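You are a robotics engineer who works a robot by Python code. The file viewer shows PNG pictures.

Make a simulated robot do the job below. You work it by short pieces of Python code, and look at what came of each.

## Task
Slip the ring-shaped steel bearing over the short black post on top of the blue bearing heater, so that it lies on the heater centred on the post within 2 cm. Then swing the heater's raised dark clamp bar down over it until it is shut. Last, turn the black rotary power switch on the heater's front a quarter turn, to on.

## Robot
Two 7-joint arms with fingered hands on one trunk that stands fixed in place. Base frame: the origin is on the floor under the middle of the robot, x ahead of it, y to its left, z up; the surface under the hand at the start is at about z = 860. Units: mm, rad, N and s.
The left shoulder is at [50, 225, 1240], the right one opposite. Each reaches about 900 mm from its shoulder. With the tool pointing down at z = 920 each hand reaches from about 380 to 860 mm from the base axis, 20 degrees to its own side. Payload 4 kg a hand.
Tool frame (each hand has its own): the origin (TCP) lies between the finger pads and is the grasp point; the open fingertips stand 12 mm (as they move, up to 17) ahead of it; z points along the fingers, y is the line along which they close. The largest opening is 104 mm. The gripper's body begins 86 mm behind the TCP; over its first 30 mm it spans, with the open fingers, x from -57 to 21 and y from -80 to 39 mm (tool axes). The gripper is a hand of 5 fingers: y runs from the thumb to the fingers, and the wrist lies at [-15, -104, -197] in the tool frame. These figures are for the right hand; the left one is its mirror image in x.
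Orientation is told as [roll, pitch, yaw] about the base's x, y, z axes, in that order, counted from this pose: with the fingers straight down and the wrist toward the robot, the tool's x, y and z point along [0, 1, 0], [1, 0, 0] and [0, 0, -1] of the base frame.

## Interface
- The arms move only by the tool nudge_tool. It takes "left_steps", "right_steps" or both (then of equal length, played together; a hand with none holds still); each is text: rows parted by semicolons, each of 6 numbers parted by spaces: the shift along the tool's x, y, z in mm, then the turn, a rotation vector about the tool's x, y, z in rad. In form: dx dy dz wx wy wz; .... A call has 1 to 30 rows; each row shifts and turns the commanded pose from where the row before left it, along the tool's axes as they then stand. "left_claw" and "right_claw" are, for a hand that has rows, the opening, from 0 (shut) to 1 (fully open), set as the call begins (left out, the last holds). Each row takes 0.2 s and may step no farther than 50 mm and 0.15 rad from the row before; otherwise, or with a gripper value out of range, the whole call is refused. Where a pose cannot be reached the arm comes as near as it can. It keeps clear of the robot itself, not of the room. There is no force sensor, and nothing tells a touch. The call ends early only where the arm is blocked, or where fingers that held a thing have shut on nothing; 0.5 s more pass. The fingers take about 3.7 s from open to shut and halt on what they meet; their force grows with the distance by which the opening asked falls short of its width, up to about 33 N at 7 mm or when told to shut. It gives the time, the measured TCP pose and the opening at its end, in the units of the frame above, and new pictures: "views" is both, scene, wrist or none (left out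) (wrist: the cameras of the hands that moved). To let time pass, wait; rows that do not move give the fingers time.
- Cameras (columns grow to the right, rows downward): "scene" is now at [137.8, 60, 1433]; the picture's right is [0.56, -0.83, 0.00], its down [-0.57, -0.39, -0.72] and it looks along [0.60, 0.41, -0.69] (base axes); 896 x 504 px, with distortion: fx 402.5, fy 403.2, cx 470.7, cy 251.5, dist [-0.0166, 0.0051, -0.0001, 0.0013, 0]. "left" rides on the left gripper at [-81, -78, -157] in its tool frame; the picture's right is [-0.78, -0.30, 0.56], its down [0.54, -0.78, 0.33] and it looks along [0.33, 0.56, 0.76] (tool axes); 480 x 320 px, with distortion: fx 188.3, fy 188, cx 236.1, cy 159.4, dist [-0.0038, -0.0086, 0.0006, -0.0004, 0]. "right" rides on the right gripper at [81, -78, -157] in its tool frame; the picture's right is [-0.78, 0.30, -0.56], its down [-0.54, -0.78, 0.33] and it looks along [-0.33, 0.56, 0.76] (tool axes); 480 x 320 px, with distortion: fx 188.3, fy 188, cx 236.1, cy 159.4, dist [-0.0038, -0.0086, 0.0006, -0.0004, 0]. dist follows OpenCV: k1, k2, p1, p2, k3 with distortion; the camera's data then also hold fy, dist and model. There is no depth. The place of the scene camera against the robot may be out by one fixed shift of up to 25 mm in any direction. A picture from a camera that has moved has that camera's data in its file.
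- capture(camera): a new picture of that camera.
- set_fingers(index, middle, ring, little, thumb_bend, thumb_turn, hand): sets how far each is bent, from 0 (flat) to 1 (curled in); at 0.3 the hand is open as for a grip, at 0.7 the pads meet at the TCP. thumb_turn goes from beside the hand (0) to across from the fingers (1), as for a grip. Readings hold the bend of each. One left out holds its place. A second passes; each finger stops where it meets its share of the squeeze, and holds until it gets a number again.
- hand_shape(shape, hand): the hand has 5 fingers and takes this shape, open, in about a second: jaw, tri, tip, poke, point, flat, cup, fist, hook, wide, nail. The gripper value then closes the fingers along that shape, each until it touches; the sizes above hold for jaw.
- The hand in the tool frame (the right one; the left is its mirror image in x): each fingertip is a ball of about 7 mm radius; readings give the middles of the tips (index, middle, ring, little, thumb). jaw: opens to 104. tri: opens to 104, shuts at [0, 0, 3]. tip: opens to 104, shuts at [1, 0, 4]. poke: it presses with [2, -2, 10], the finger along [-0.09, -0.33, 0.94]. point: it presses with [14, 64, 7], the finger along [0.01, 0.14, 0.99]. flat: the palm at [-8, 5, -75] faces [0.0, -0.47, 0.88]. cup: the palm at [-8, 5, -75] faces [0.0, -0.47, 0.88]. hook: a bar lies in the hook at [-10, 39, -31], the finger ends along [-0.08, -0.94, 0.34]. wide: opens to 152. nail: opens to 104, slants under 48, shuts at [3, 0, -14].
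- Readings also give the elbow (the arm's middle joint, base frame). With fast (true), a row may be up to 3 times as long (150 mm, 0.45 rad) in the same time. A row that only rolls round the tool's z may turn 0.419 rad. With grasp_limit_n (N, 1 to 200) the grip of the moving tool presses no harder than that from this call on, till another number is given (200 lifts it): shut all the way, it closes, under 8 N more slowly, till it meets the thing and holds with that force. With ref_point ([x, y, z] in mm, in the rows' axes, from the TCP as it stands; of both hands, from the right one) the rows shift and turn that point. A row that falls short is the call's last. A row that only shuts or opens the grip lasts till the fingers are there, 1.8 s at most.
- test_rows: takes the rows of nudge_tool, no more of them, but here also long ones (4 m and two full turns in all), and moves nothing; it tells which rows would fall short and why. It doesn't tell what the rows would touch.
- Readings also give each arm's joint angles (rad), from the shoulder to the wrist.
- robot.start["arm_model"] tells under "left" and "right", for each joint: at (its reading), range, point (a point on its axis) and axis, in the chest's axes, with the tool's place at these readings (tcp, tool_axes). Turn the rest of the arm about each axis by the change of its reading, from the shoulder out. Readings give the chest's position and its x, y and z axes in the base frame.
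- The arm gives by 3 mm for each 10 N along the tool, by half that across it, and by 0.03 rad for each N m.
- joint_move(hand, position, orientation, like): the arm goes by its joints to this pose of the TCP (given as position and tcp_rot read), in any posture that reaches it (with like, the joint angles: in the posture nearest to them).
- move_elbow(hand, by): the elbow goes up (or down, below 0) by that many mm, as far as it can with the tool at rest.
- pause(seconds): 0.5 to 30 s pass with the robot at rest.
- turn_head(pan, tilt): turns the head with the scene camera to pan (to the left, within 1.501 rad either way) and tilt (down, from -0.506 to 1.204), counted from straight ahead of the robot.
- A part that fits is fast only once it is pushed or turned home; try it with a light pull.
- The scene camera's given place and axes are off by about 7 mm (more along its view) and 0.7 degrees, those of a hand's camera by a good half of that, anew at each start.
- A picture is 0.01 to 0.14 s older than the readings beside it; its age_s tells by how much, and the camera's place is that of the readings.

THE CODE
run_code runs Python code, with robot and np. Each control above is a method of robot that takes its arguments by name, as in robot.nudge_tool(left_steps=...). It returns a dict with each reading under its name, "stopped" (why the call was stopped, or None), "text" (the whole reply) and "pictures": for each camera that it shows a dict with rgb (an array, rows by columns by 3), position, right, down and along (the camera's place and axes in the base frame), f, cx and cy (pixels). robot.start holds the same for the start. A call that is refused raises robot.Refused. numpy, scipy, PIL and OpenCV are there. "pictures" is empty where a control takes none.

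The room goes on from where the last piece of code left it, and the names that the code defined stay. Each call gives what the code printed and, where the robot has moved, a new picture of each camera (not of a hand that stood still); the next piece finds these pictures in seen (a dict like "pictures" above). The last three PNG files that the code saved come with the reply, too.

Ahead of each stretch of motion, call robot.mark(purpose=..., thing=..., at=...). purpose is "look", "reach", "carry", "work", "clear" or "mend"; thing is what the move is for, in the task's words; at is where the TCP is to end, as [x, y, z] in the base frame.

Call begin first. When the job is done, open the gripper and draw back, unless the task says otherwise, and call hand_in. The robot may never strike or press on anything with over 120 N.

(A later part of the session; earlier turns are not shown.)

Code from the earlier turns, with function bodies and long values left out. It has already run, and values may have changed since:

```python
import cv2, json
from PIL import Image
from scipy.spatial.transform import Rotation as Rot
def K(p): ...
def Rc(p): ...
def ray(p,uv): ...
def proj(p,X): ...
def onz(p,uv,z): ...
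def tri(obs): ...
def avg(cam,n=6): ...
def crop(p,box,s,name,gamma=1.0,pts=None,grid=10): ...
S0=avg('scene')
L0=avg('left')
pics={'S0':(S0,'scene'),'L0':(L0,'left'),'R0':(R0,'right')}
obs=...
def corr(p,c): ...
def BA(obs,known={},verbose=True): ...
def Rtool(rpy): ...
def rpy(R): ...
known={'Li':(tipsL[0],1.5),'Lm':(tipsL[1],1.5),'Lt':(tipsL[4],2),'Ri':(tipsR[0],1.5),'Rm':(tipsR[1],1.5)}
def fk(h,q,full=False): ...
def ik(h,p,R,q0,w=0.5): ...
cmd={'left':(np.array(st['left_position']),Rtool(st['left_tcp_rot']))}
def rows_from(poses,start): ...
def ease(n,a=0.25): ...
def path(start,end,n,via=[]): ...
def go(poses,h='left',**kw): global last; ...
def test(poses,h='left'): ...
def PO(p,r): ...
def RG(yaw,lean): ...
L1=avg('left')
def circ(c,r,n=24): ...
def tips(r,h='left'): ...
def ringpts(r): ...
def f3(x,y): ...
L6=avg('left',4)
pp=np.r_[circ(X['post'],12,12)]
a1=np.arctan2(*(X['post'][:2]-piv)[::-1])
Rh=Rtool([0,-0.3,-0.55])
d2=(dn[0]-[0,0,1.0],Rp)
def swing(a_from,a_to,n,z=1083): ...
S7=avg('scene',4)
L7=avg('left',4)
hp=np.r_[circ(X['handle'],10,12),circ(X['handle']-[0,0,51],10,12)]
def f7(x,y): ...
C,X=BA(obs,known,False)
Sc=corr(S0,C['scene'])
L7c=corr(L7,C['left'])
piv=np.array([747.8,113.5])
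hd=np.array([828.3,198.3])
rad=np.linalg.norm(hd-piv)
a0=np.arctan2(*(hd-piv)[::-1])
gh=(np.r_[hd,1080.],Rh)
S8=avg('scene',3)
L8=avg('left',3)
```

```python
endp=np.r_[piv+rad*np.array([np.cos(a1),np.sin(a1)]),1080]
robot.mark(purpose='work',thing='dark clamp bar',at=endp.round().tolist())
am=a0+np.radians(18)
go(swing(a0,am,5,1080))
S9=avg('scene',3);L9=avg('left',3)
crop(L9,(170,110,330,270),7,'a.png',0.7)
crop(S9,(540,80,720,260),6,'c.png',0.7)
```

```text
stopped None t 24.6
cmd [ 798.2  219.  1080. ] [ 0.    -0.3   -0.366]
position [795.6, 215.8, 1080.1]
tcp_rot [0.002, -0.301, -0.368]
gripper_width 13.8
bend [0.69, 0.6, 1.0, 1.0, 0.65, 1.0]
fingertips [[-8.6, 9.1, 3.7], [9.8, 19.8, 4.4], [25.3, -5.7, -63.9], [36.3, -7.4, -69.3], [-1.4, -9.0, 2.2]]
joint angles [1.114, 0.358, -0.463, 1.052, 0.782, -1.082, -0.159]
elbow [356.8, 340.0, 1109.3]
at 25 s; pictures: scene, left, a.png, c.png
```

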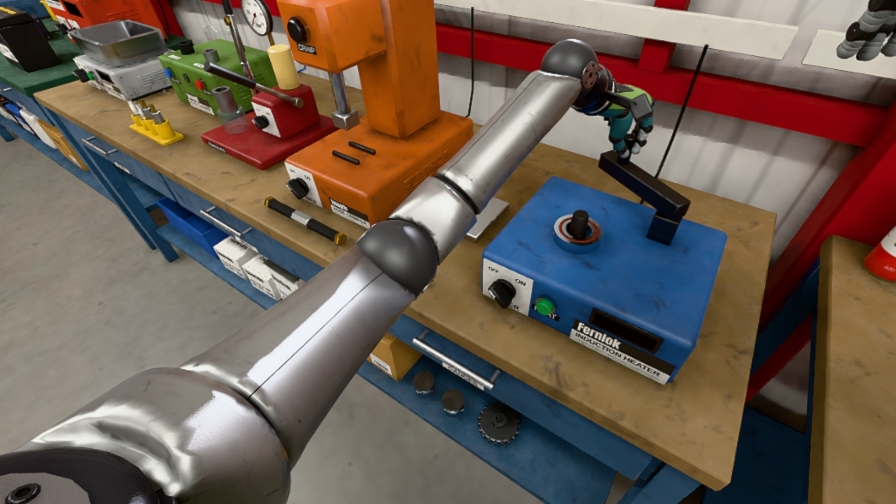

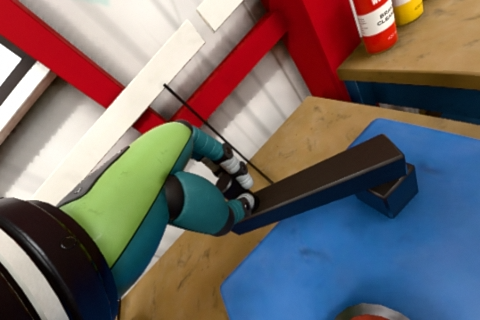

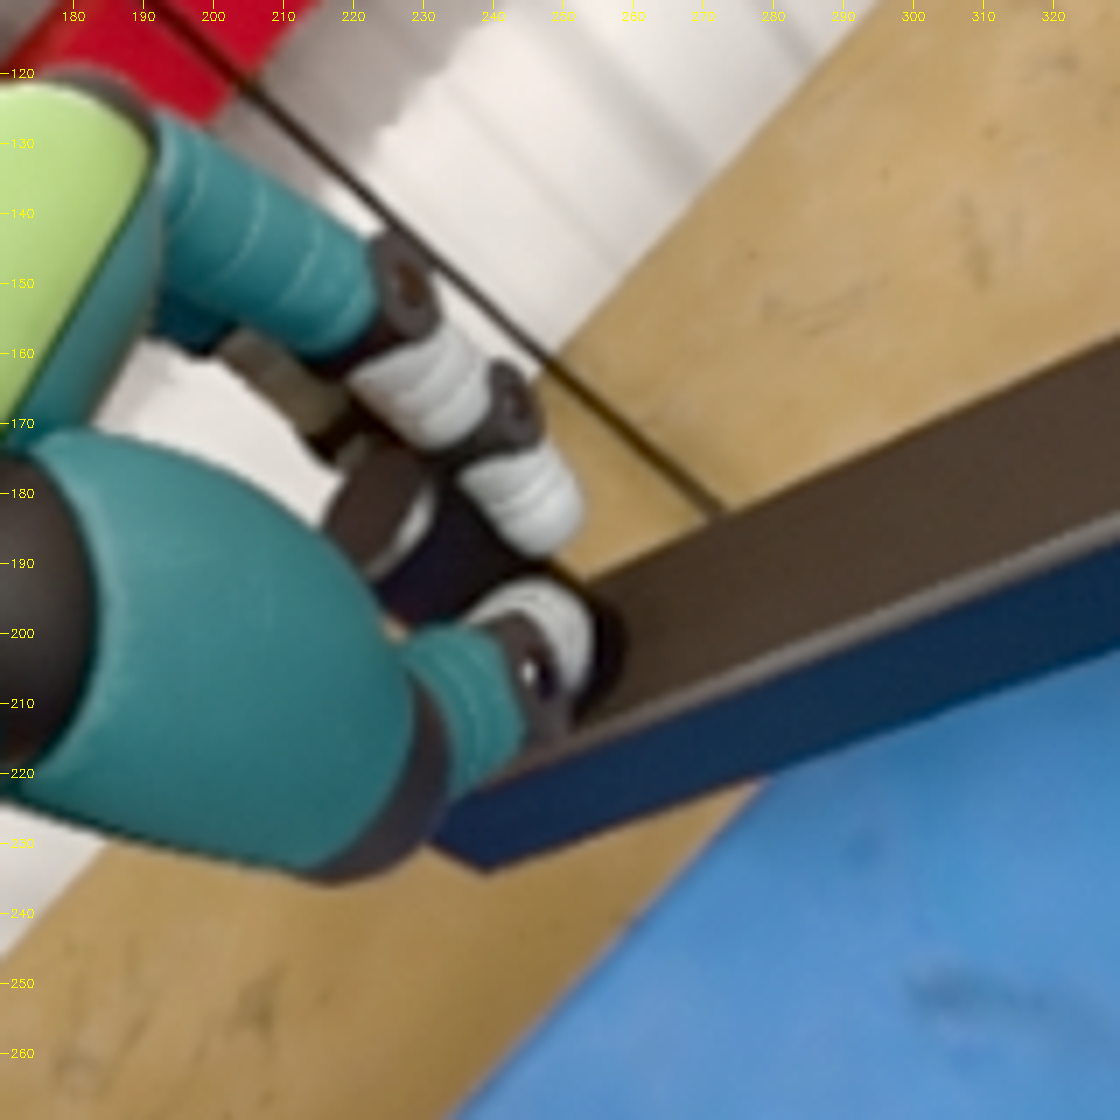

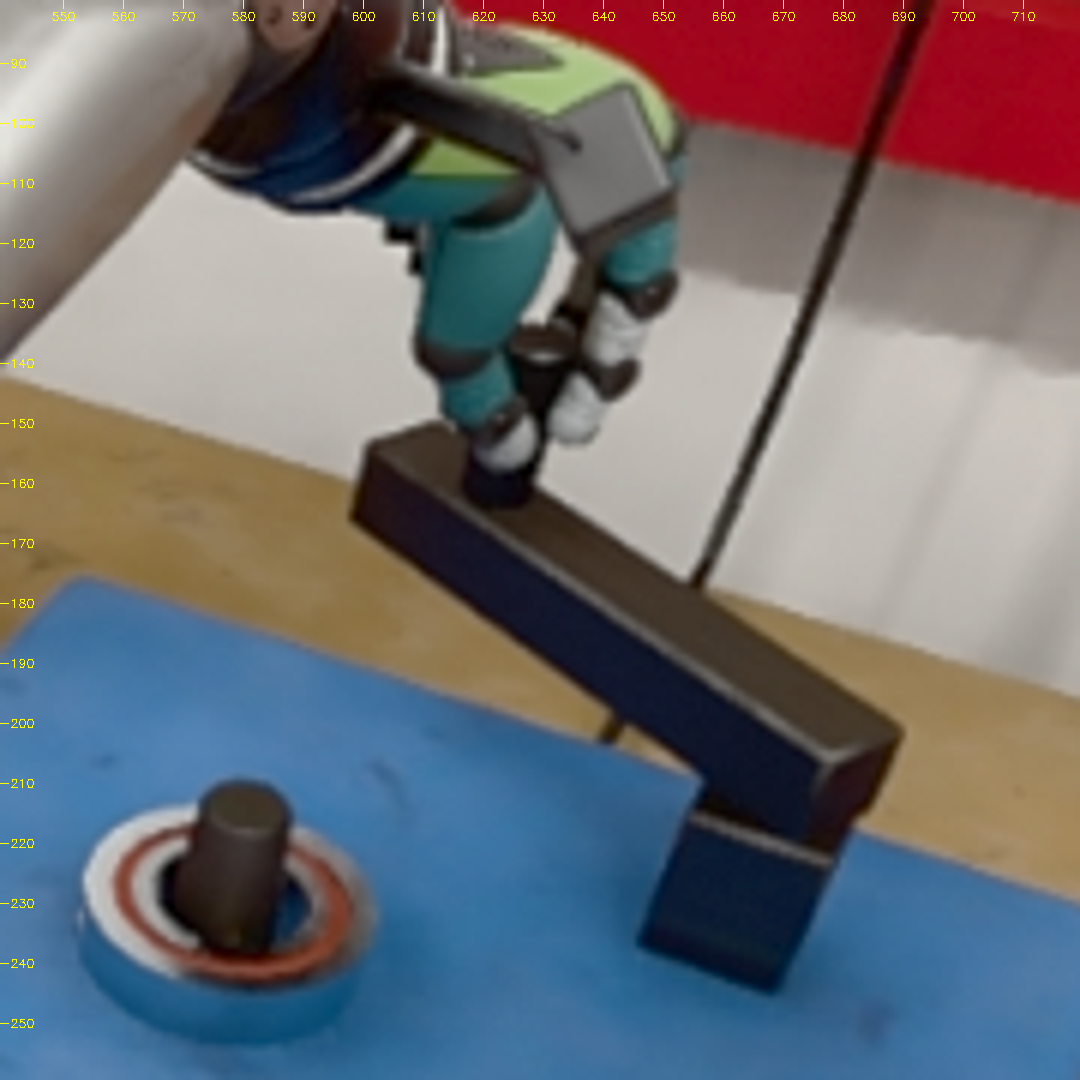

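```python
def swing2(a_from,a_to,y0,y1,n,z=1080,pv0=None,pv1=None):
    out=[]
    for s in ease(n,0.2):
        a=a_from+(a_to-a_from)*s;pv=pv0+(pv1-pv0)*s
        out.append((np.r_[pv+rad*np.array([np.cos(a),np.sin(a)]),z],Rtool([0,-0.3,y0+(y1-y0)*s])))
    return out
a2=a1+np.radians(1.5);piv2=np.array([747.5,112.3])
ps=swing2(am,a2,-0.366,0.5,14,pv0=piv,pv1=piv2)
test(ps)
go(ps)
S10=avg('scene',4);L10=avg('left',4)
crop(L10,(150,60,430,300),4,'a.png',0.6,grid=20)
crop(S10,(530,110,720,270),6,'c.png',0.6,pts=proj(Sc,circ(X['post'],13,16)))
```

```text
every row is in reach
left fingertips at the last pose, as now bent (base frame): [[690.0, 202.0, 1079.0], [690.0, 224.0, 1083.0], [643.0, 215.0, 1140.0], [636.0, 224.0, 1144.0], [671.0, 200.0, 1076.0]]
stopped None t 27.8
cmd [ 678.   206.4 1080. ] [ 0.  -0.3  0.5]
position [678.4, 203.2, 1080.1]
tcp_rot [-0.002, -0.304, 0.498]
gripper_width 13.1
bend [0.71, 0.6, 1.0, 1.0, 0.66, 1.0]
fingertips [[-8.2, 6.6, 2.9], [8.7, 19.5, 3.8], [25.4, -3.3, -64.6], [37.8, -4.8, -69.8], [-1.0, -10.0, 2.2]]
joint angles [0.915, 0.305, -0.592, 1.662, -0.063, -1.733, 0.883]
elbow [326.3, 319.0, 1048.6]
at 28 s; pictures: scene, left, a.png, c.png
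```

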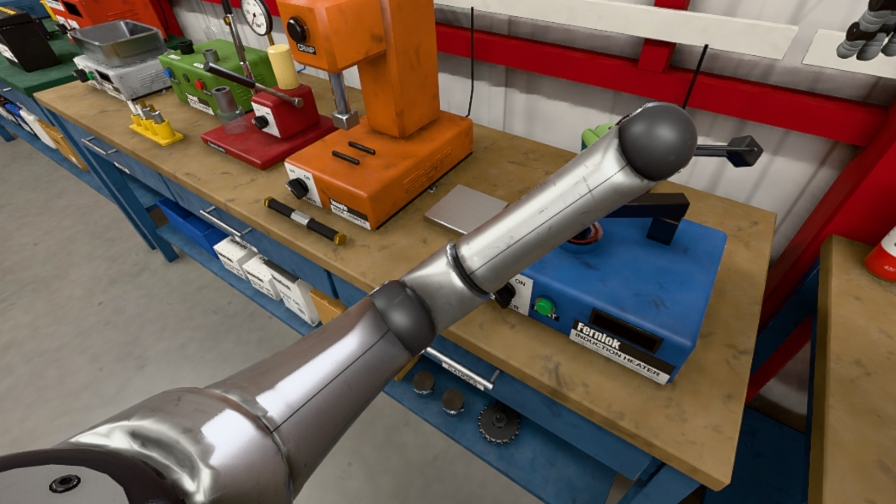

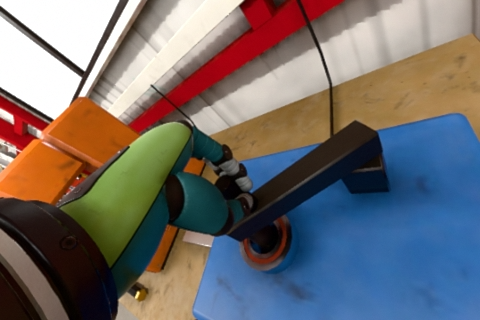

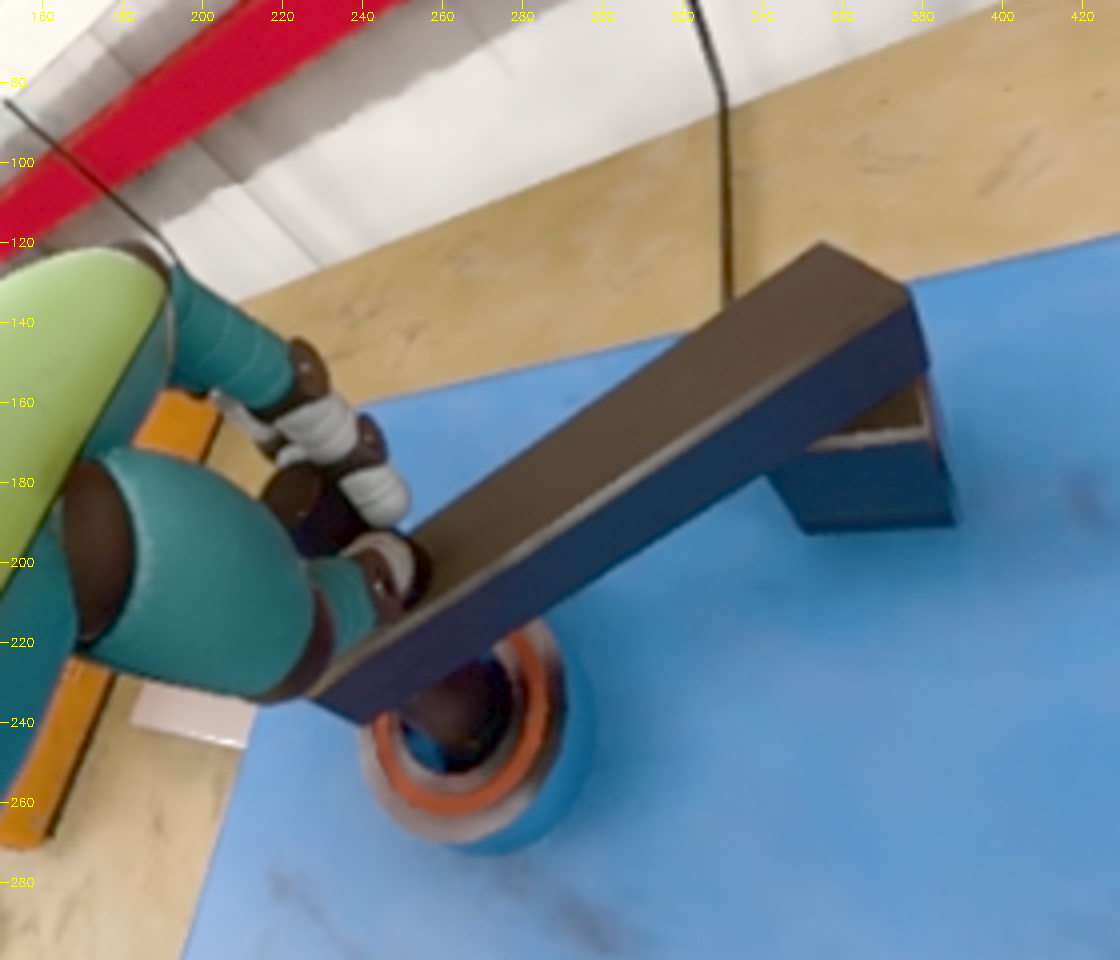

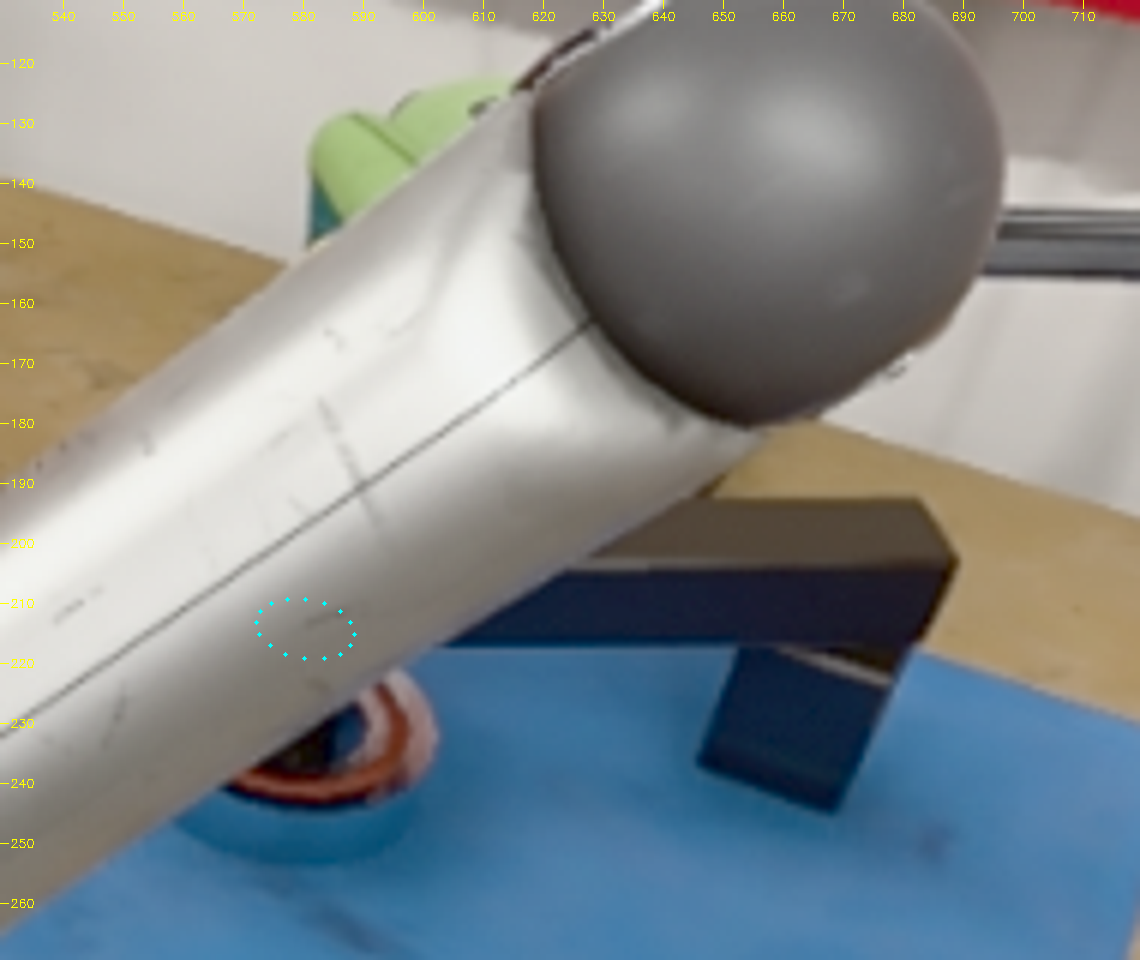

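```python
def edge_angle(p,c,p0,p1,z,n=40,w=4):
    g=cv2.GaussianBlur(p['rgb'].astype(np.float32).sum(2),(0,0),0.6)
    from scipy.ndimage import map_coordinates
    p0=np.array(p0,float);p1=np.array(p1,float);d=(p1-p0)/np.linalg.norm(p1-p0);nn=np.array([-d[1],d[0]]);P=[]
    ts=np.arange(-w,w,.05)
    for s in np.linspace(0,1,n):
        q=p0+(p1-p0)*s+ts[:,None]*nn;v=map_coordinates(g,[q[:,1],q[:,0]],order=3);P.append(onz(corr(p,c),q[np.argmax(abs(np.gradient(v)))],z)[:2])
    P=np.array(P);m=P.mean(0);v=np.linalg.svd(P-m)[2][0];v=v*np.sign(v[1])
    return round(np.degrees(np.arctan2(v[1],v[0])),2),m.round(1),'post off edge',round(float(v[0]*(X['post'][1]-m[1])-v[1]*(X['post'][0]-m[0])),1)
print(edge_angle(L10,C['left'],(289,211),(338,179.5),1021),edge_angle(S10,C['scene'],(608,217.2),(649,217.2),1021))
a3=a2+np.radians(3.0)
go(swing2(a2,a3,0.5,0.54,3,pv0=piv2,pv1=piv2))
S11=avg('scene',4);L11=avg('left',4)
print(edge_angle(L11,C['left'],(289,211),(338,179.5),1021,w=7),edge_angle(S11,C['scene'],(622,217.5),(649,217.2),1021,w=2.5),edge_angle(S10,C['scene'],(622,217.5),(649,217.2),1021,w=2.5))
crop(L11,(150,60,430,300),4,'a.png',0.6,grid=20)
crop(S11,(530,110,720,270),6,'c.png',0.6,pts=proj(Sc,circ(X['post'],13,16)))
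```

```text
(np.float64(124.22), array([701. , 153.3]), 'post off edge', -13.2) (np.float64(123.71), array([694. , 162.9]), 'post off edge', -12.9)
stopped None t 28.8
cmd [ 673.2  202.6 1080. ] [ 0.   -0.3   0.54]
position [676.5, 201.5, 1079.6]
tcp_rot [-0.006, -0.302, 0.537]
gripper_width 14.0
bend [0.7, 0.57, 1.0, 1.0, 0.66, 1.0]
fingertips [[-8.8, 7.7, 2.7], [7.0, 23.5, 3.9], [25.4, -3.3, -64.6], [37.8, -4.8, -69.8], [1.2, -7.6, 1.2]]
joint angles [0.918, 0.291, -0.597, 1.658, -0.093, -1.766, 0.908]
elbow [330.2, 313.6, 1051.5]
(np.float64(125.0), array([700.5, 153. ]), 'post off edge', -15.0) (np.float64(123.75), array([699.8, 154.1]), 'post off edge', -13.0) (np.float64(123.76), array([700.2, 153.7]), 'post off edge', -13.0)
at 29 s; pictures: scene, a.png, c.png
```

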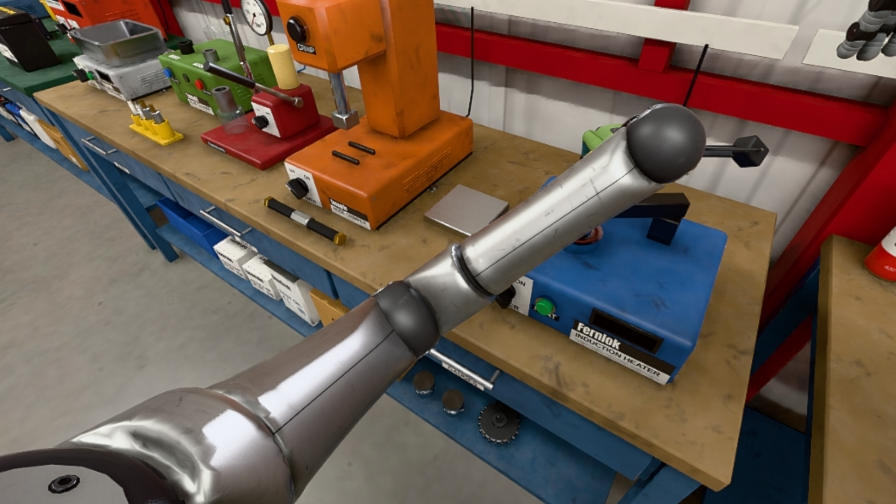

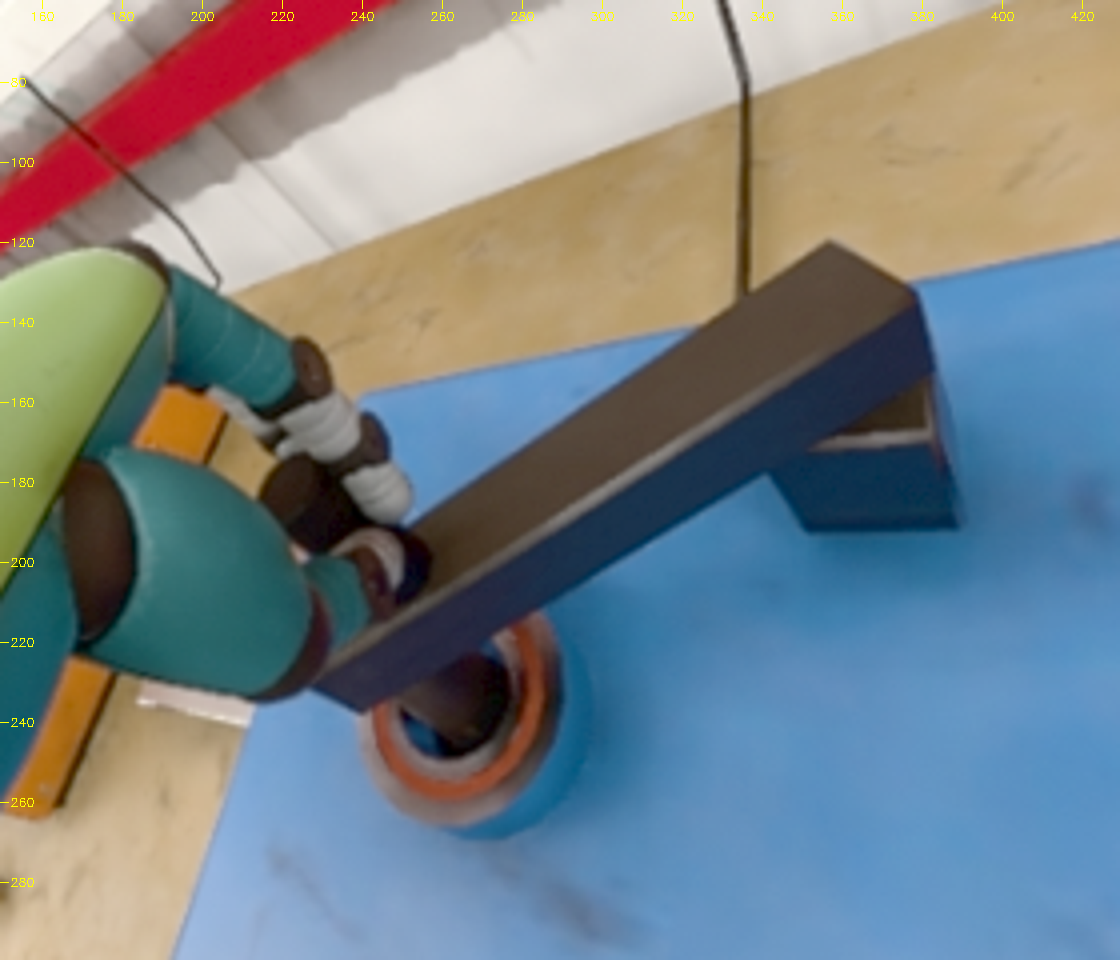

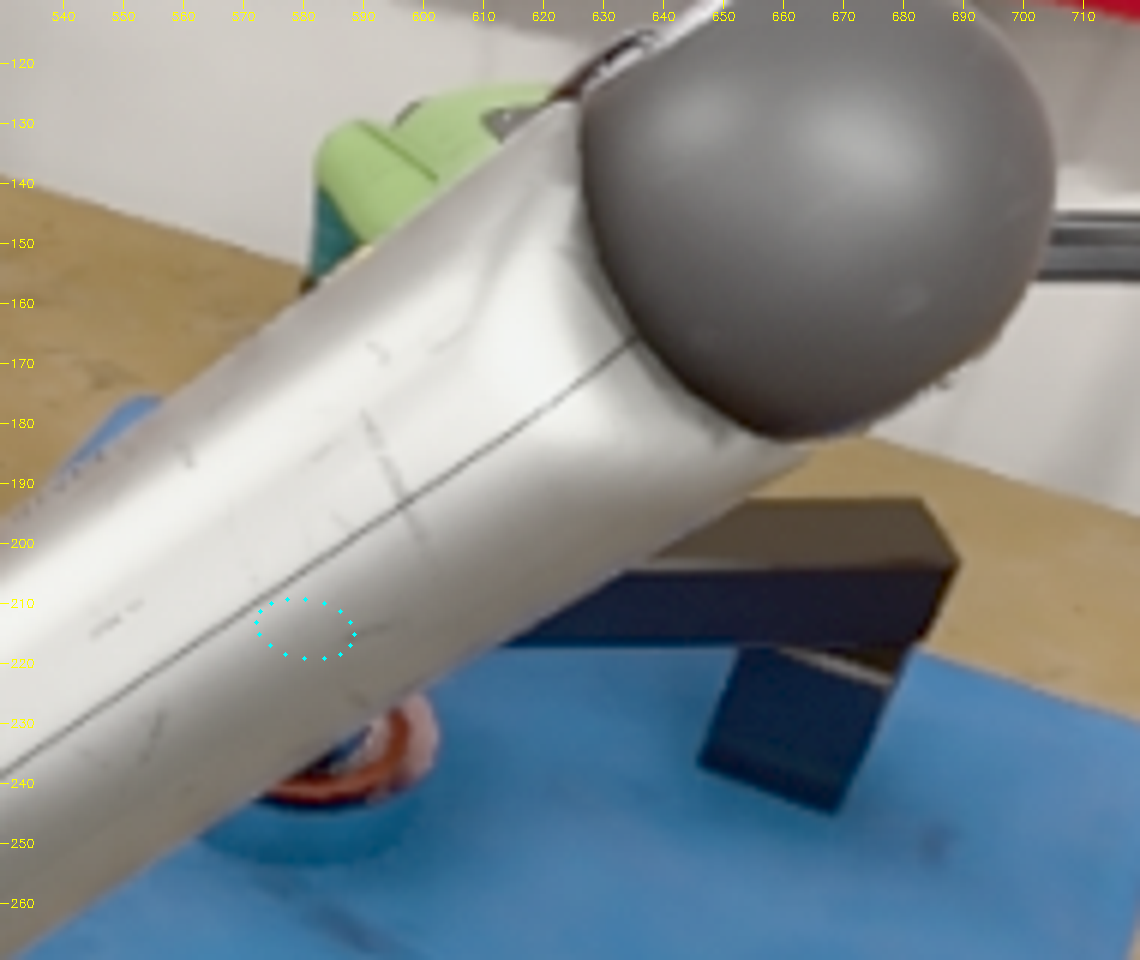

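```python
for n in ['lab_tl','lab_tr','lab_bl','lab_br','green','tdot','stain']: print(n,X[n].round(1))
kc=np.mean([X[n] for n in ['lab_tl','lab_tr','lab_bl','lab_br']],0);print(kc)
def knob_lines(kc,ang,Ld=20,T=6,H=32,Rd=21,Hd=7):
    p=np.array([0,-np.sin(ang),np.cos(ang)]);n=np.array([0,np.cos(ang),np.sin(ang)]);ax=np.array([-1.,0,0]);L=[]
    a=np.linspace(0,2*np.pi,33)
    for h in (0,Hd): L.append(kc+ax*h+Rd*(np.cos(a)[:,None]*p+np.sin(a)[:,None]*n))
    cs=[(1,1),(1,-1),(-1,-1),(-1,1),(1,1)]
    L.append(np.array([kc+ax*H+i*Ld*p+j*T*n for i,j in cs]))
    for i,j in cs[:4]: L.append(np.array([kc+ax*h+i*Ld*p+j*T*n for h in (Hd,H)]))
    return L
def tile(p,c,lines,ctr,half=25,s=11,gamma=0.5):
    pc=corr(p,c);u,v=proj(pc,ctr)[0].round().astype(int);box=(u-half,v-half,u+half,v+half)
    a=((p['rgb']/255.)**gamma*255).astype(np.uint8);a=np.array(Image.fromarray(a).crop(box).resize((2*half*s,2*half*s),Image.BICUBIC)).copy()
    for l in lines: cv2.polylines(a,[((proj(pc,l)-box[:2]+.5)*s).astype(np.int32)],False,(0,255,255),1)
    return a
Ls=knob_lines(kc,-np.pi/4)
t=[tile(p,C[c],Ls,kc-[15,0,0]) for p,c in [pics[k] for k in ['S0','L0','R0','L1']]]
Image.fromarray(np.vstack([np.hstack(t[:2]),np.hstack(t[2:])])).save('a.png')
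L1c=corr(L1,C['left']);Lc=corr(L0,C['left'])
print('drawer handle',tri([(Sc,(414,340)),(Lc,(315,221)),(L1c,(380.5,125.5))]),tri([(Sc,(491,387)),(Lc,(397,221)),(L1c,(411,18))]))
print('edge',onz(Sc,(374,284),860),onz(Sc,(722,484),860))
```

```text
lab_tl [543.1 340.5 959.5]
lab_tr [544.  248.1 960.4]
lab_bl [542.9 341.  866.8]
lab_br [544.3 247.7 867.8]
green [529.8 219.4 922.8]
tdot [461.5 515.4 860. ]
stain [600.6 522.9 861.2]
[543.57562907 294.33278942 913.64875639]
drawer handle (array([435.51035574, 424.88515459, 781.68095545]), [0.7, 1.5, 1.5]) (array([437.27992664, 251.64690762, 782.30986   ]), [1.7, 1.4, 0.7])
edge [453.2972779  526.20363926 860.        ] [452.30534606 -81.60130822 860.        ]
at 29 s; pictures: a.png
```

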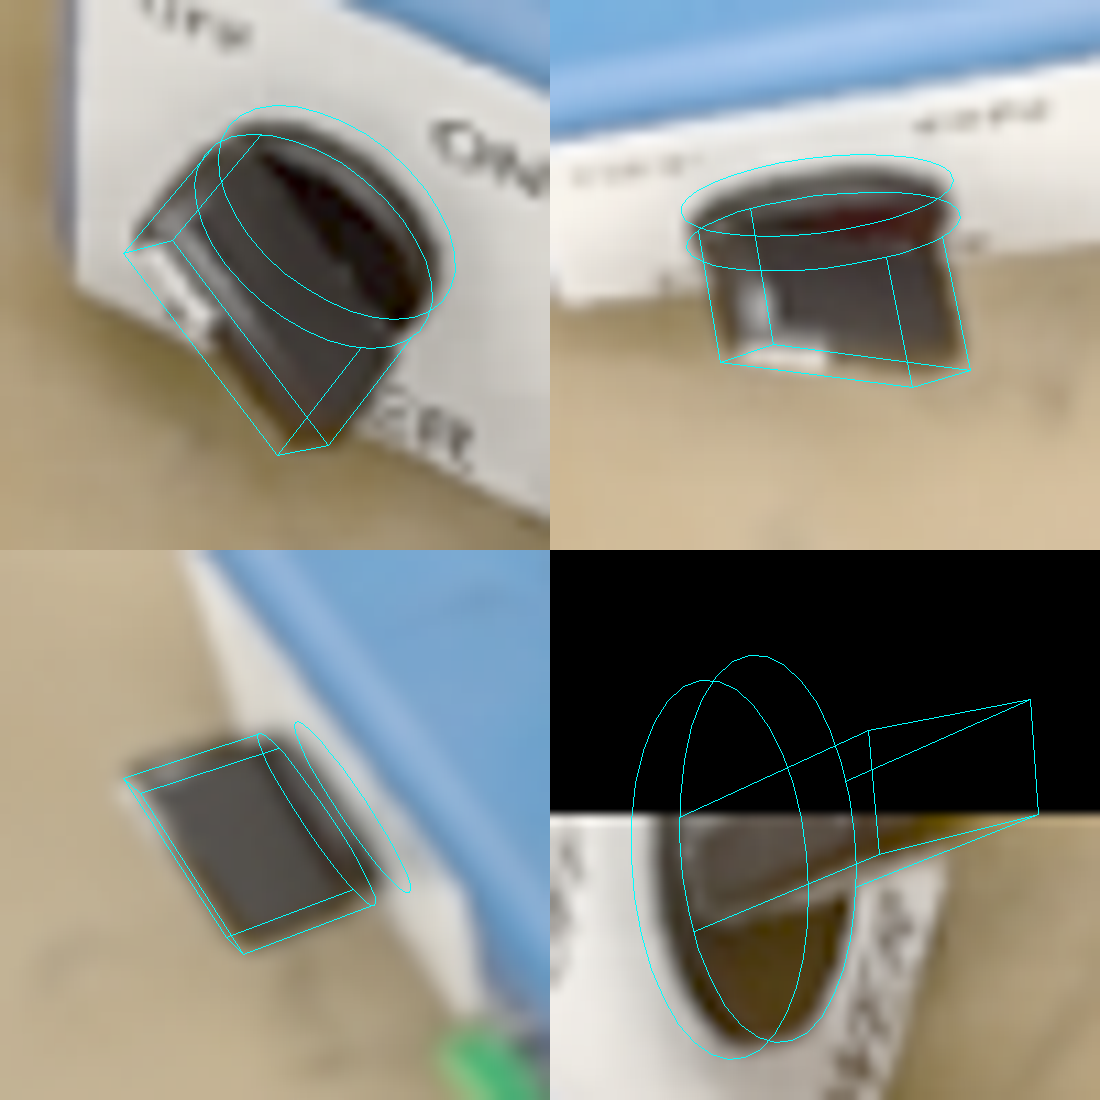

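```python
def RS(th,al=0.45,be=0.0):
    p=np.array([0,-np.sin(th),np.cos(th)]);n=np.array([0,np.cos(th),np.sin(th)])
    R=np.array([-p,n,[1,0,0]]).T
    return R@Rot.from_rotvec([0,al,0]).as_matrix()@Rot.from_rotvec([be,0,0]).as_matrix()
print(RS(-np.pi/4).round(2))
HP=[([-9,30,4],8),([9,30,4],8),([0,-30,3],8),([-10,48,-35],10),([10,48,-35],10),([48,20,-78],13),([-12,28,-75],13),([45,0,-48],10),([28,10,-35],10),([0,-48,-50],15),([40,-45,-105],20),([15,-65,-145],45),([15,-104,-197],48),([-81,-78,-157],28)]
BX={'bench':([452,-85,820],[1110,2000,860]),'heater':([543,5,860],[810,350,971]),'bar':([645,95,971],[760,250,1050]),'handle':([668,197,1050],[692,221,1100]),'green':([527,203,907],[543,235,940]),'drawer':([428,245,774],[470,430,790])}
def clear(poses):
    out={}
    for k,(lo,hi) in BX.items():
        d=[min(np.linalg.norm(np.maximum(0,np.maximum(lo-(p+R@h),(p+R@h)-hi)))-r for h,r in HP) for p,R in poses];out[k]=(round(min(d)),int(np.argmin(d)))
    return out
kp=np.array([519.,294.3,914.3])
for al,be in [(0.45,0),(0.45,0.15),(0.55,0.1)]:
    R0_=RS(-np.pi/4,al,be)
    rel=(np.array([681.,207.,1080.]),cmd['left'][1])
    pre=(kp-R0_[:,2]*42,R0_)
    ps=[rel]+path(rel,pre,16,via=[[681,207,1190],[480,250,1170],[440,320,1020]])
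    turn=[(kp,RS(th,al,be)) for th in np.radians([-45,-30,-15,0,15,30,45,55,65])]
    print(al,be,clear(ps[1:]),clear(turn))
    test(ps+turn)
    q=np.array(last['left_joint angles'])
    for i,(p,R) in enumerate(ps+turn):
        q,e=ik('left',p,R,q);pt=fk('left',q,True)[2]
        if i in (6,10,16,17,20,23,25): print(i,q.round(2),round(e,1),pt[3].round(),pt[5].round(),(p+R@[-81,-78,-157]).round())
```

```text
[[-0.43  0.    0.9 ]
 [-0.64  0.71 -0.31]
 [-0.64 -0.71 -0.31]]
0.45 0 {'bench': (28, 15), 'heater': (46, 15), 'bar': (15, 0), 'handle': (4, 0), 'green': (59, 15), 'drawer': (98, 15)} {'bench': (5, 8), 'heater': (8, 0), 'bar': (122, 0), 'handle': (185, 0), 'green': (22, 3), 'drawer': (56, 8)}
every row is in reach
left fingertips at the last pose, as now bent (base frame): [[525.0, 290.0, 924.0], [519.0, 311.0, 932.0], [448.0, 288.0, 913.0], [439.0, 294.0, 909.0], [519.0, 292.0, 908.0]]
6 [ 0.74 -0.07 -0.05  2.06 -0.48 -1.98  0.86] 0.0 [299. 200. 995.] [ 430.  194. 1298.] [ 532.  160. 1310.]
10 [ 0.36 -0.3   0.29  2.44 -0.41 -1.82  1.12] 0.0 [187. 125. 933.] [ 317.  260. 1205.] [ 417.  277. 1240.]
16 [-0.03 -0.37  0.45  2.3  -0.05 -1.3   1.73] 0.0 [ 58. 106. 910.] [ 297.  285. 1052.] [ 375.  352. 1082.]
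17 [ 0.03 -0.37  0.41  2.18 -0.12 -1.23  1.77] 0.0 [ 79. 105. 912.] [ 335.  272. 1039.] [ 413.  339. 1069.]
20 [-0.14 -0.37  0.14  2.07 -0.92 -0.74  1.86] 0.0 [ 25. 101. 913.] [335. 190. 987.] [ 413.  216. 1056.]
23 [-0.19 -0.08 -0.09  1.8  -1.86 -0.83  2.37] 0.0 [  5. 196. 894.] [335. 169. 892.] [413. 139. 959.]
25 [-0.17  0.06 -0.17  1.68 -2.11 -0.95  2.41] 0.0 [ 12. 242. 892.] [335. 185. 850.] [413. 133. 903.]
0.45 0.15 {'bench': (17, 15), 'heater': (42, 15), 'bar': (15, 0), 'handle': (4, 0), 'green': (65, 15), 'drawer': (87, 15)} {'bench': (9, 0), 'heater': (4, 0), 'bar': (121, 8), 'handle': (185, 8), 'green': (23, 3), 'drawer': (77, 8)}
every row is in reach
left fingertips at the last pose, as now bent (base frame): [[526.0, 291.0, 923.0], [522.0, 312.0, 931.0], [449.0, 292.0, 922.0], [439.0, 299.0, 919.0], [518.0, 291.0, 908.0]]
6 [ 0.73 -0.07 -0.01  2.07 -0.41 -1.98  0.84] 0.0 [299. 201. 994.] [ 427.  207. 1299.] [ 527.  170. 1312.]
10 [ 0.38 -0.33  0.42  2.45 -0.25 -1.82  1.04] 0.0 [190. 119. 937.] [ 309.  285. 1196.] [ 409.  296. 1234.]
16 [-0.03 -0.37  0.58  2.26  0.23 -1.25  1.57] 0.0 [ 57. 108. 910.] [ 285.  315. 1030.] [ 367.  376. 1063.]
17 [ 0.03 -0.37  0.51  2.16  0.14 -1.19  1.62] 0.0 [ 76. 107. 911.] [ 323.  297. 1022.] [ 404.  359. 1055.]
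20 [-0.14 -0.37  0.23  2.12 -0.54 -0.71  1.55] 0.0 [ 25. 102. 913.] [323. 221. 992.] [ 404.  241. 1060.]
23 [-0.22 -0.19  0.03  1.92 -1.7  -0.56  2.16] 0.0 [ -6. 159. 900.] [323. 187. 917.] [404. 153. 979.]
25 [-0.22 -0.02 -0.08  1.81 -2.   -0.72  2.27] 0.0 [ -6. 218. 894.] [323. 192. 881.] [404. 140. 927.]
0.55 0.1 {'bench': (26, 15), 'heater': (41, 15), 'bar': (15, 0), 'handle': (4, 0), 'green': (64, 15), 'drawer': (96, 15)} {'bench': (13, 8), 'heater': (5, 0), 'bar': (122, 8), 'handle': (185, 8), 'green': (22, 3), 'drawer': (75, 8)}
every row is in reach
left fingertips at the last pose, as now bent (base frame): [[526.0, 291.0, 923.0], [520.0, 312.0, 931.0], [449.0, 284.0, 922.0], [439.0, 290.0, 919.0], [518.0, 292.0, 908.0]]
6 [ 0.76 -0.13  0.02  2.04 -0.49 -1.98  0.76] 0.0 [ 303.  181. 1001.] [ 434.  203. 1304.] [ 534.  166. 1313.]
10 [ 0.46 -0.37  0.43  2.42 -0.37 -1.88  0.94] 0.0 [213. 106. 953.] [ 321.  282. 1211.] [ 424.  291. 1242.]
16 [ 0.07 -0.37  0.6   2.26  0.13 -1.43  1.53] 0.0 [ 89. 109. 912.] [ 299.  321. 1054.] [ 386.  378. 1080.]
17 [ 0.1  -0.37  0.53  2.16  0.06 -1.34  1.58] 0.0 [100. 107. 914.] [ 335.  302. 1041.] [ 422.  360. 1068.]
20 [-0.1  -0.37  0.19  2.12 -0.66 -0.85  1.57] 0.0 [ 38. 102. 912.] [ 335.  210. 1010.] [ 422.  232. 1069.]
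23 [-0.19 -0.18 -0.03  1.89 -1.68 -0.73  2.08] 0.0 [  5. 162. 898.] [335. 167. 922.] [422. 141. 980.]
25 [-0.18 -0.02 -0.13  1.76 -1.98 -0.86  2.18] 0.0 [  7. 215. 892.] [335. 172. 878.] [422. 128. 924.]
at 29 s; pictures: scene
```

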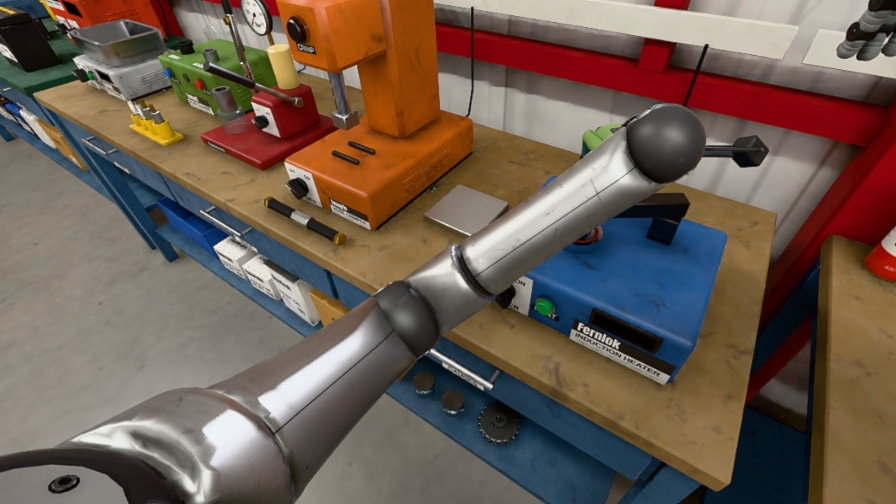

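```python
al,be=0.5,0.1
R0_=RS(-np.pi/4,al,be)
rel=(np.array([680.,208.,1080.]),cmd['left'][1])
pre=(kp-R0_[:,2]*36,R0_)
ps=path(rel,pre,17,via=[[678,212,1170],[500,300,1150],[440,325,1010]])
BX['righthand']=([495,-60,1308],[645,45,1450])
print(clear(ps));test([rel]+ps)
mx=max(np.linalg.norm(Rot.from_matrix(a[1].T@b[1]).as_rotvec()) for a,b in zip(ps,ps[1:]));print(mx)
assert mx<0.15 and min(v[0] for v in clear(ps).values())>2
robot.mark(purpose='clear',thing='dark clamp bar',at=rel[0].tolist())
go(path(cmd['left'],rel,4)+[rel]*2,left_claw=0.48,grasp_limit_n=200)
if last['left_gripper_width']>40:
    robot.mark(purpose='reach',thing='black rotary power switch',at=kp.tolist())
    go(ps)
S12=avg('scene',4);L12=avg('left',4)
t=[tile(S12,C['scene'],Ls,kc-[25,0,0],half=50,s=7),tile(L12,C['left'],Ls,kc-[25,0,0],half=50,s=7)]
Image.fromarray(np.hstack(t)).save('a.png')
crop(S12,(530,130,720,270),6,'c.png',0.6)
```

```text
{'bench': (22, 16), 'heater': (37, 16), 'bar': (14, 0), 'handle': (4, 0), 'green': (58, 16), 'drawer': (92, 16), 'righthand': (48, 2)}
every row is in reach
left fingertips at the last pose, as now bent (base frame): [[494.0, 318.0, 924.0], [489.0, 318.0, 902.0], [417.0, 316.0, 929.0], [407.0, 311.0, 924.0], [486.0, 303.0, 929.0]]
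0.15060145076685053
Traceback (most recent call last):
  File "code26", line 10, in <module>
    assert mx<0.15 and min(v[0] for v in clear(ps).values())>2
           ^^^^^^^^^^^^^^^^^^^^^^^^^^^^^^^^^^^^^^^^^^^^^^^^^^^
AssertionError
at 29 s; pictures: scene
```

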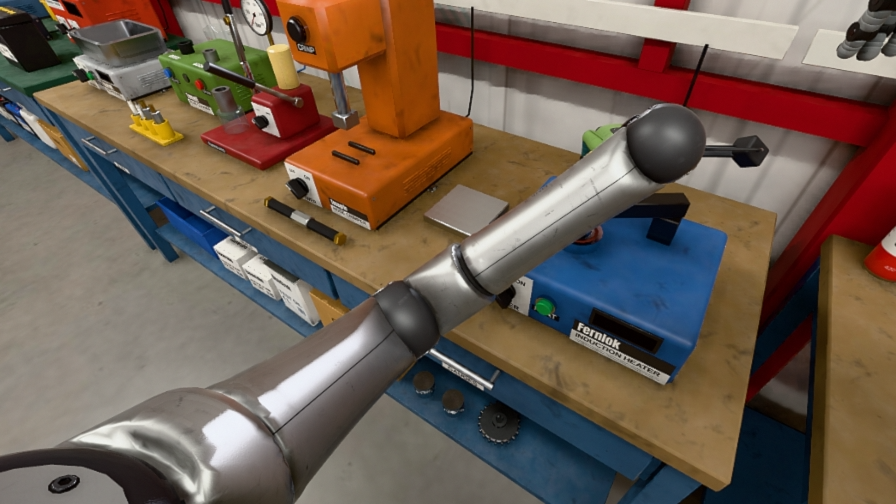

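```python
ps=path(rel,pre,19,via=[[678,212,1170],[500,300,1150],[440,325,1010]])
print(clear(ps))
robot.mark(purpose='clear',thing='dark clamp bar',at=rel[0].tolist())
go(path(cmd['left'],rel,4)+[rel]*1,left_claw=0.48)
if last['left_gripper_width']>40:
    robot.mark(purpose='reach',thing='black rotary power switch',at=kp.tolist())
    go(ps)
S12=avg('scene',4);L12=avg('left',4)
t=[tile(S12,C['scene'],Ls,kc-[25,0,0],half=50,s=7),tile(L12,C['left'],Ls,kc-[25,0,0],half=50,s=7)]
Image.fromarray(np.hstack(t)).save('a.png')
crop(S12,(530,130,720,270),6,'c.png',0.6)
```

```text
{'bench': (22, 18), 'heater': (37, 18), 'bar': (13, 0), 'handle': (4, 0), 'green': (58, 18), 'drawer': (92, 18), 'righthand': (47, 3)}
stopped None t 30.2
cmd [ 680.  208. 1080.] [ 0.   -0.3   0.54]
position [678.0, 207.2, 1082.1]
tcp_rot [-0.001, -0.303, 0.538]
gripper_width 52.6
bend [0.5, 0.47, 0.97, 0.97, 0.51, 1.0]
fingertips [[-8.8, 33.2, 3.2], [9.2, 36.6, 5.0], [23.5, -7.9, -57.8], [36.2, -8.5, -62.6], [0.2, -32.8, 3.2]]
joint angles [0.923, 0.297, -0.592, 1.646, -0.087, -1.754, 0.897]
elbow [331.4, 320.0, 1048.5]
stopped None t 34.5
cmd [487.6 309.  923.9] [-1.165  0.829  1.441]
position [486.6, 308.8, 924.6]
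tcp_rot [-1.164, 0.826, 1.438]
gripper_width 49.8
bend [0.51, 0.5, 0.95, 0.96, 0.51, 1.0]
fingertips [[-9.0, 31.9, 3.8], [8.8, 31.8, 4.0], [24.9, -7.2, -55.0], [36.5, -8.7, -61.8], [0.2, -32.8, 3.2]]
joint angles [-0.206, 0.223, 0.182, 2.26, 0.204, -1.223, 2.271]
elbow [0.2, 304.9, 904.1]
at 35 s; pictures: scene, left, a.png, c.png
```

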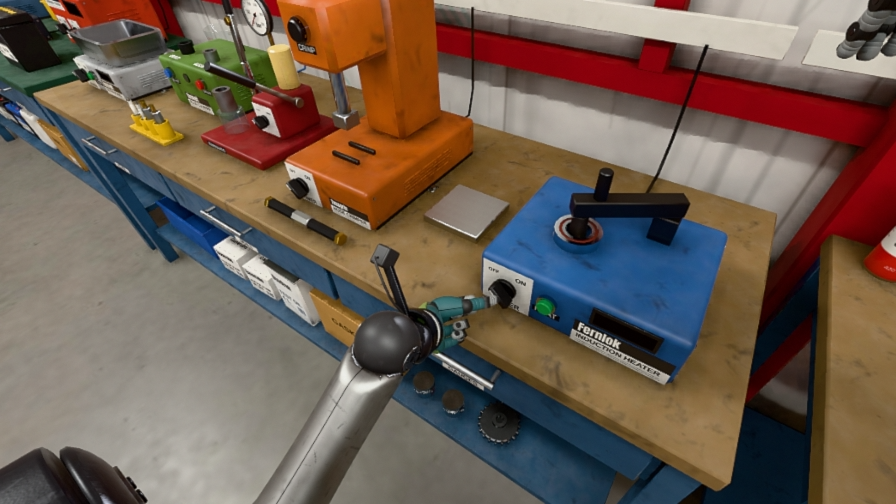

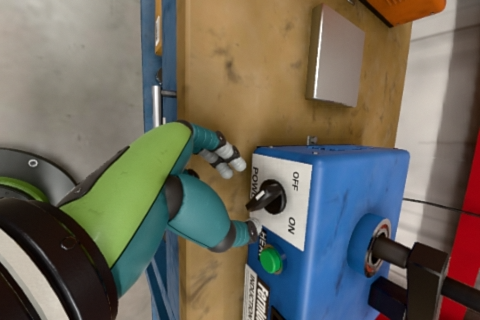

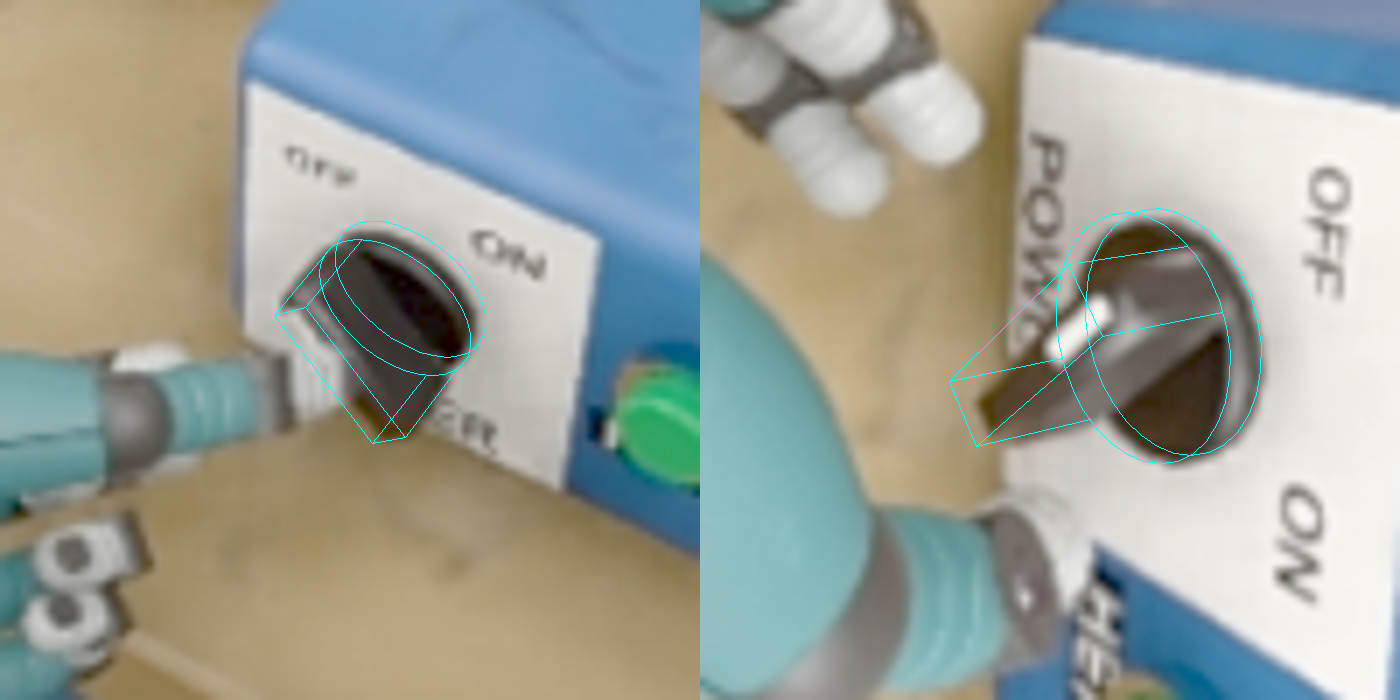

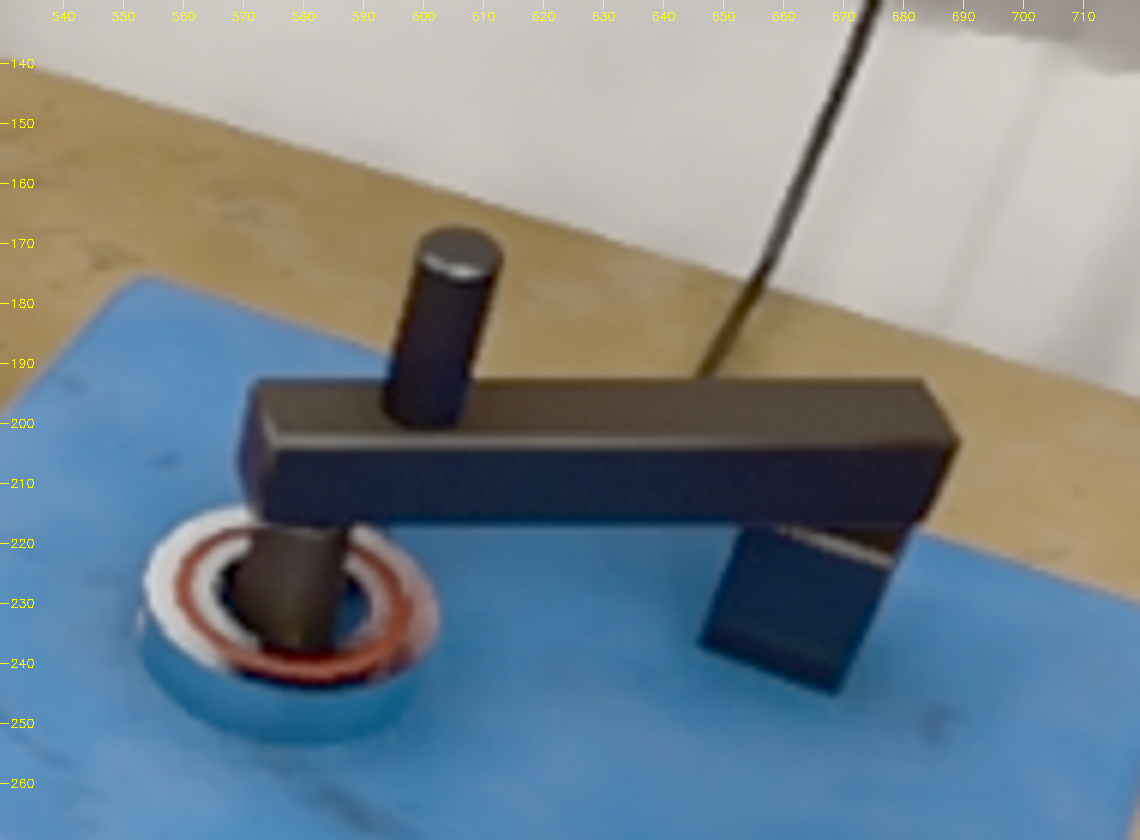

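```python
print(edge_angle(S12,C['scene'],(622,217.5),(649,217.2),1021,w=2.5))
kp=np.array([520.5,293.5,914.6])
turn=[(kp,RS(th,al,be)) for th in np.radians(np.linspace(-45,60,15))]
tt=robot.test_rows(left_steps=rows_from(turn,cmd['left']))['text'];print(tt,clear(turn))
assert tt.startswith('every row')
robot.mark(purpose='reach',thing='black rotary power switch',at=kp.tolist())
go(path(cmd['left'],turn[0],4))
go([turn[0]]*6,left_claw=0,grasp_limit_n=200)
print(tips(last).round(1))
S13=avg('scene',3);L13=avg('left',3)
t=[tile(S13,C['scene'],[],kc-[25,0,0],half=50,s=7),tile(L13,C['left'],Ls[2:3],kc-[25,0,0],half=50,s=7)]
Image.fromarray(np.hstack(t)).save('a.png')
```

```text
(np.float64(123.66), array([700. , 154.4]), 'post off edge', -12.6)
every row is in reach
left fingertips at the last pose, as now bent (base frame): [[531.0, 305.0, 945.0], [522.0, 319.0, 938.0], [459.0, 288.0, 916.0], [447.0, 294.0, 912.0], [520.0, 276.0, 887.0]] {'bench': (12, 0), 'heater': (4, 0), 'bar': (122, 14), 'handle': (185, 14), 'green': (21, 6), 'drawer': (78, 14), 'righthand': (286, 7)}
stopped None t 35.8
cmd [520.5 293.5 914.6] [-1.165  0.829  1.441]
position [519.1, 292.4, 915.2]
tcp_rot [-1.164, 0.826, 1.436]
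gripper_width 49.8
bend [0.51, 0.5, 0.95, 0.96, 0.51, 1.0]
fingertips [[-9.0, 31.9, 3.8], [9.0, 32.7, 4.1], [24.9, -7.2, -55.0], [36.5, -8.7, -61.8], [0.2, -32.8, 3.2]]
joint angles [-0.115, 0.223, 0.098, 2.166, 0.141, -1.21, 2.316]
elbow [30.5, 306.6, 899.7]
stopped None t 39.3
cmd [520.5 293.5 914.6] [-1.165  0.829  1.441]
position [519.6, 292.3, 915.1]
tcp_rot [-1.156, 0.828, 1.451]
gripper_width 13.4
bend [0.58, 0.67, 1.0, 1.0, 0.68, 1.0]
fingertips [[-9.5, 22.3, 5.0], [11.1, 12.4, 2.8], [24.6, -5.9, -63.7], [37.2, -5.5, -70.0], [0.0, -9.0, 2.0]]
joint angles [-0.11, 0.22, 0.096, 2.166, 0.133, -1.222, 2.32]
elbow [32.5, 306.1, 900.0]
[[530.3 311.2 903.2]
 [517.7 292.6 898.3]
 [451.7 298.8 921.6]
 [440.2 293.8 915.2]
 [520.6 285.4 921.2]]
at 39 s; pictures: scene, left, a.png
```

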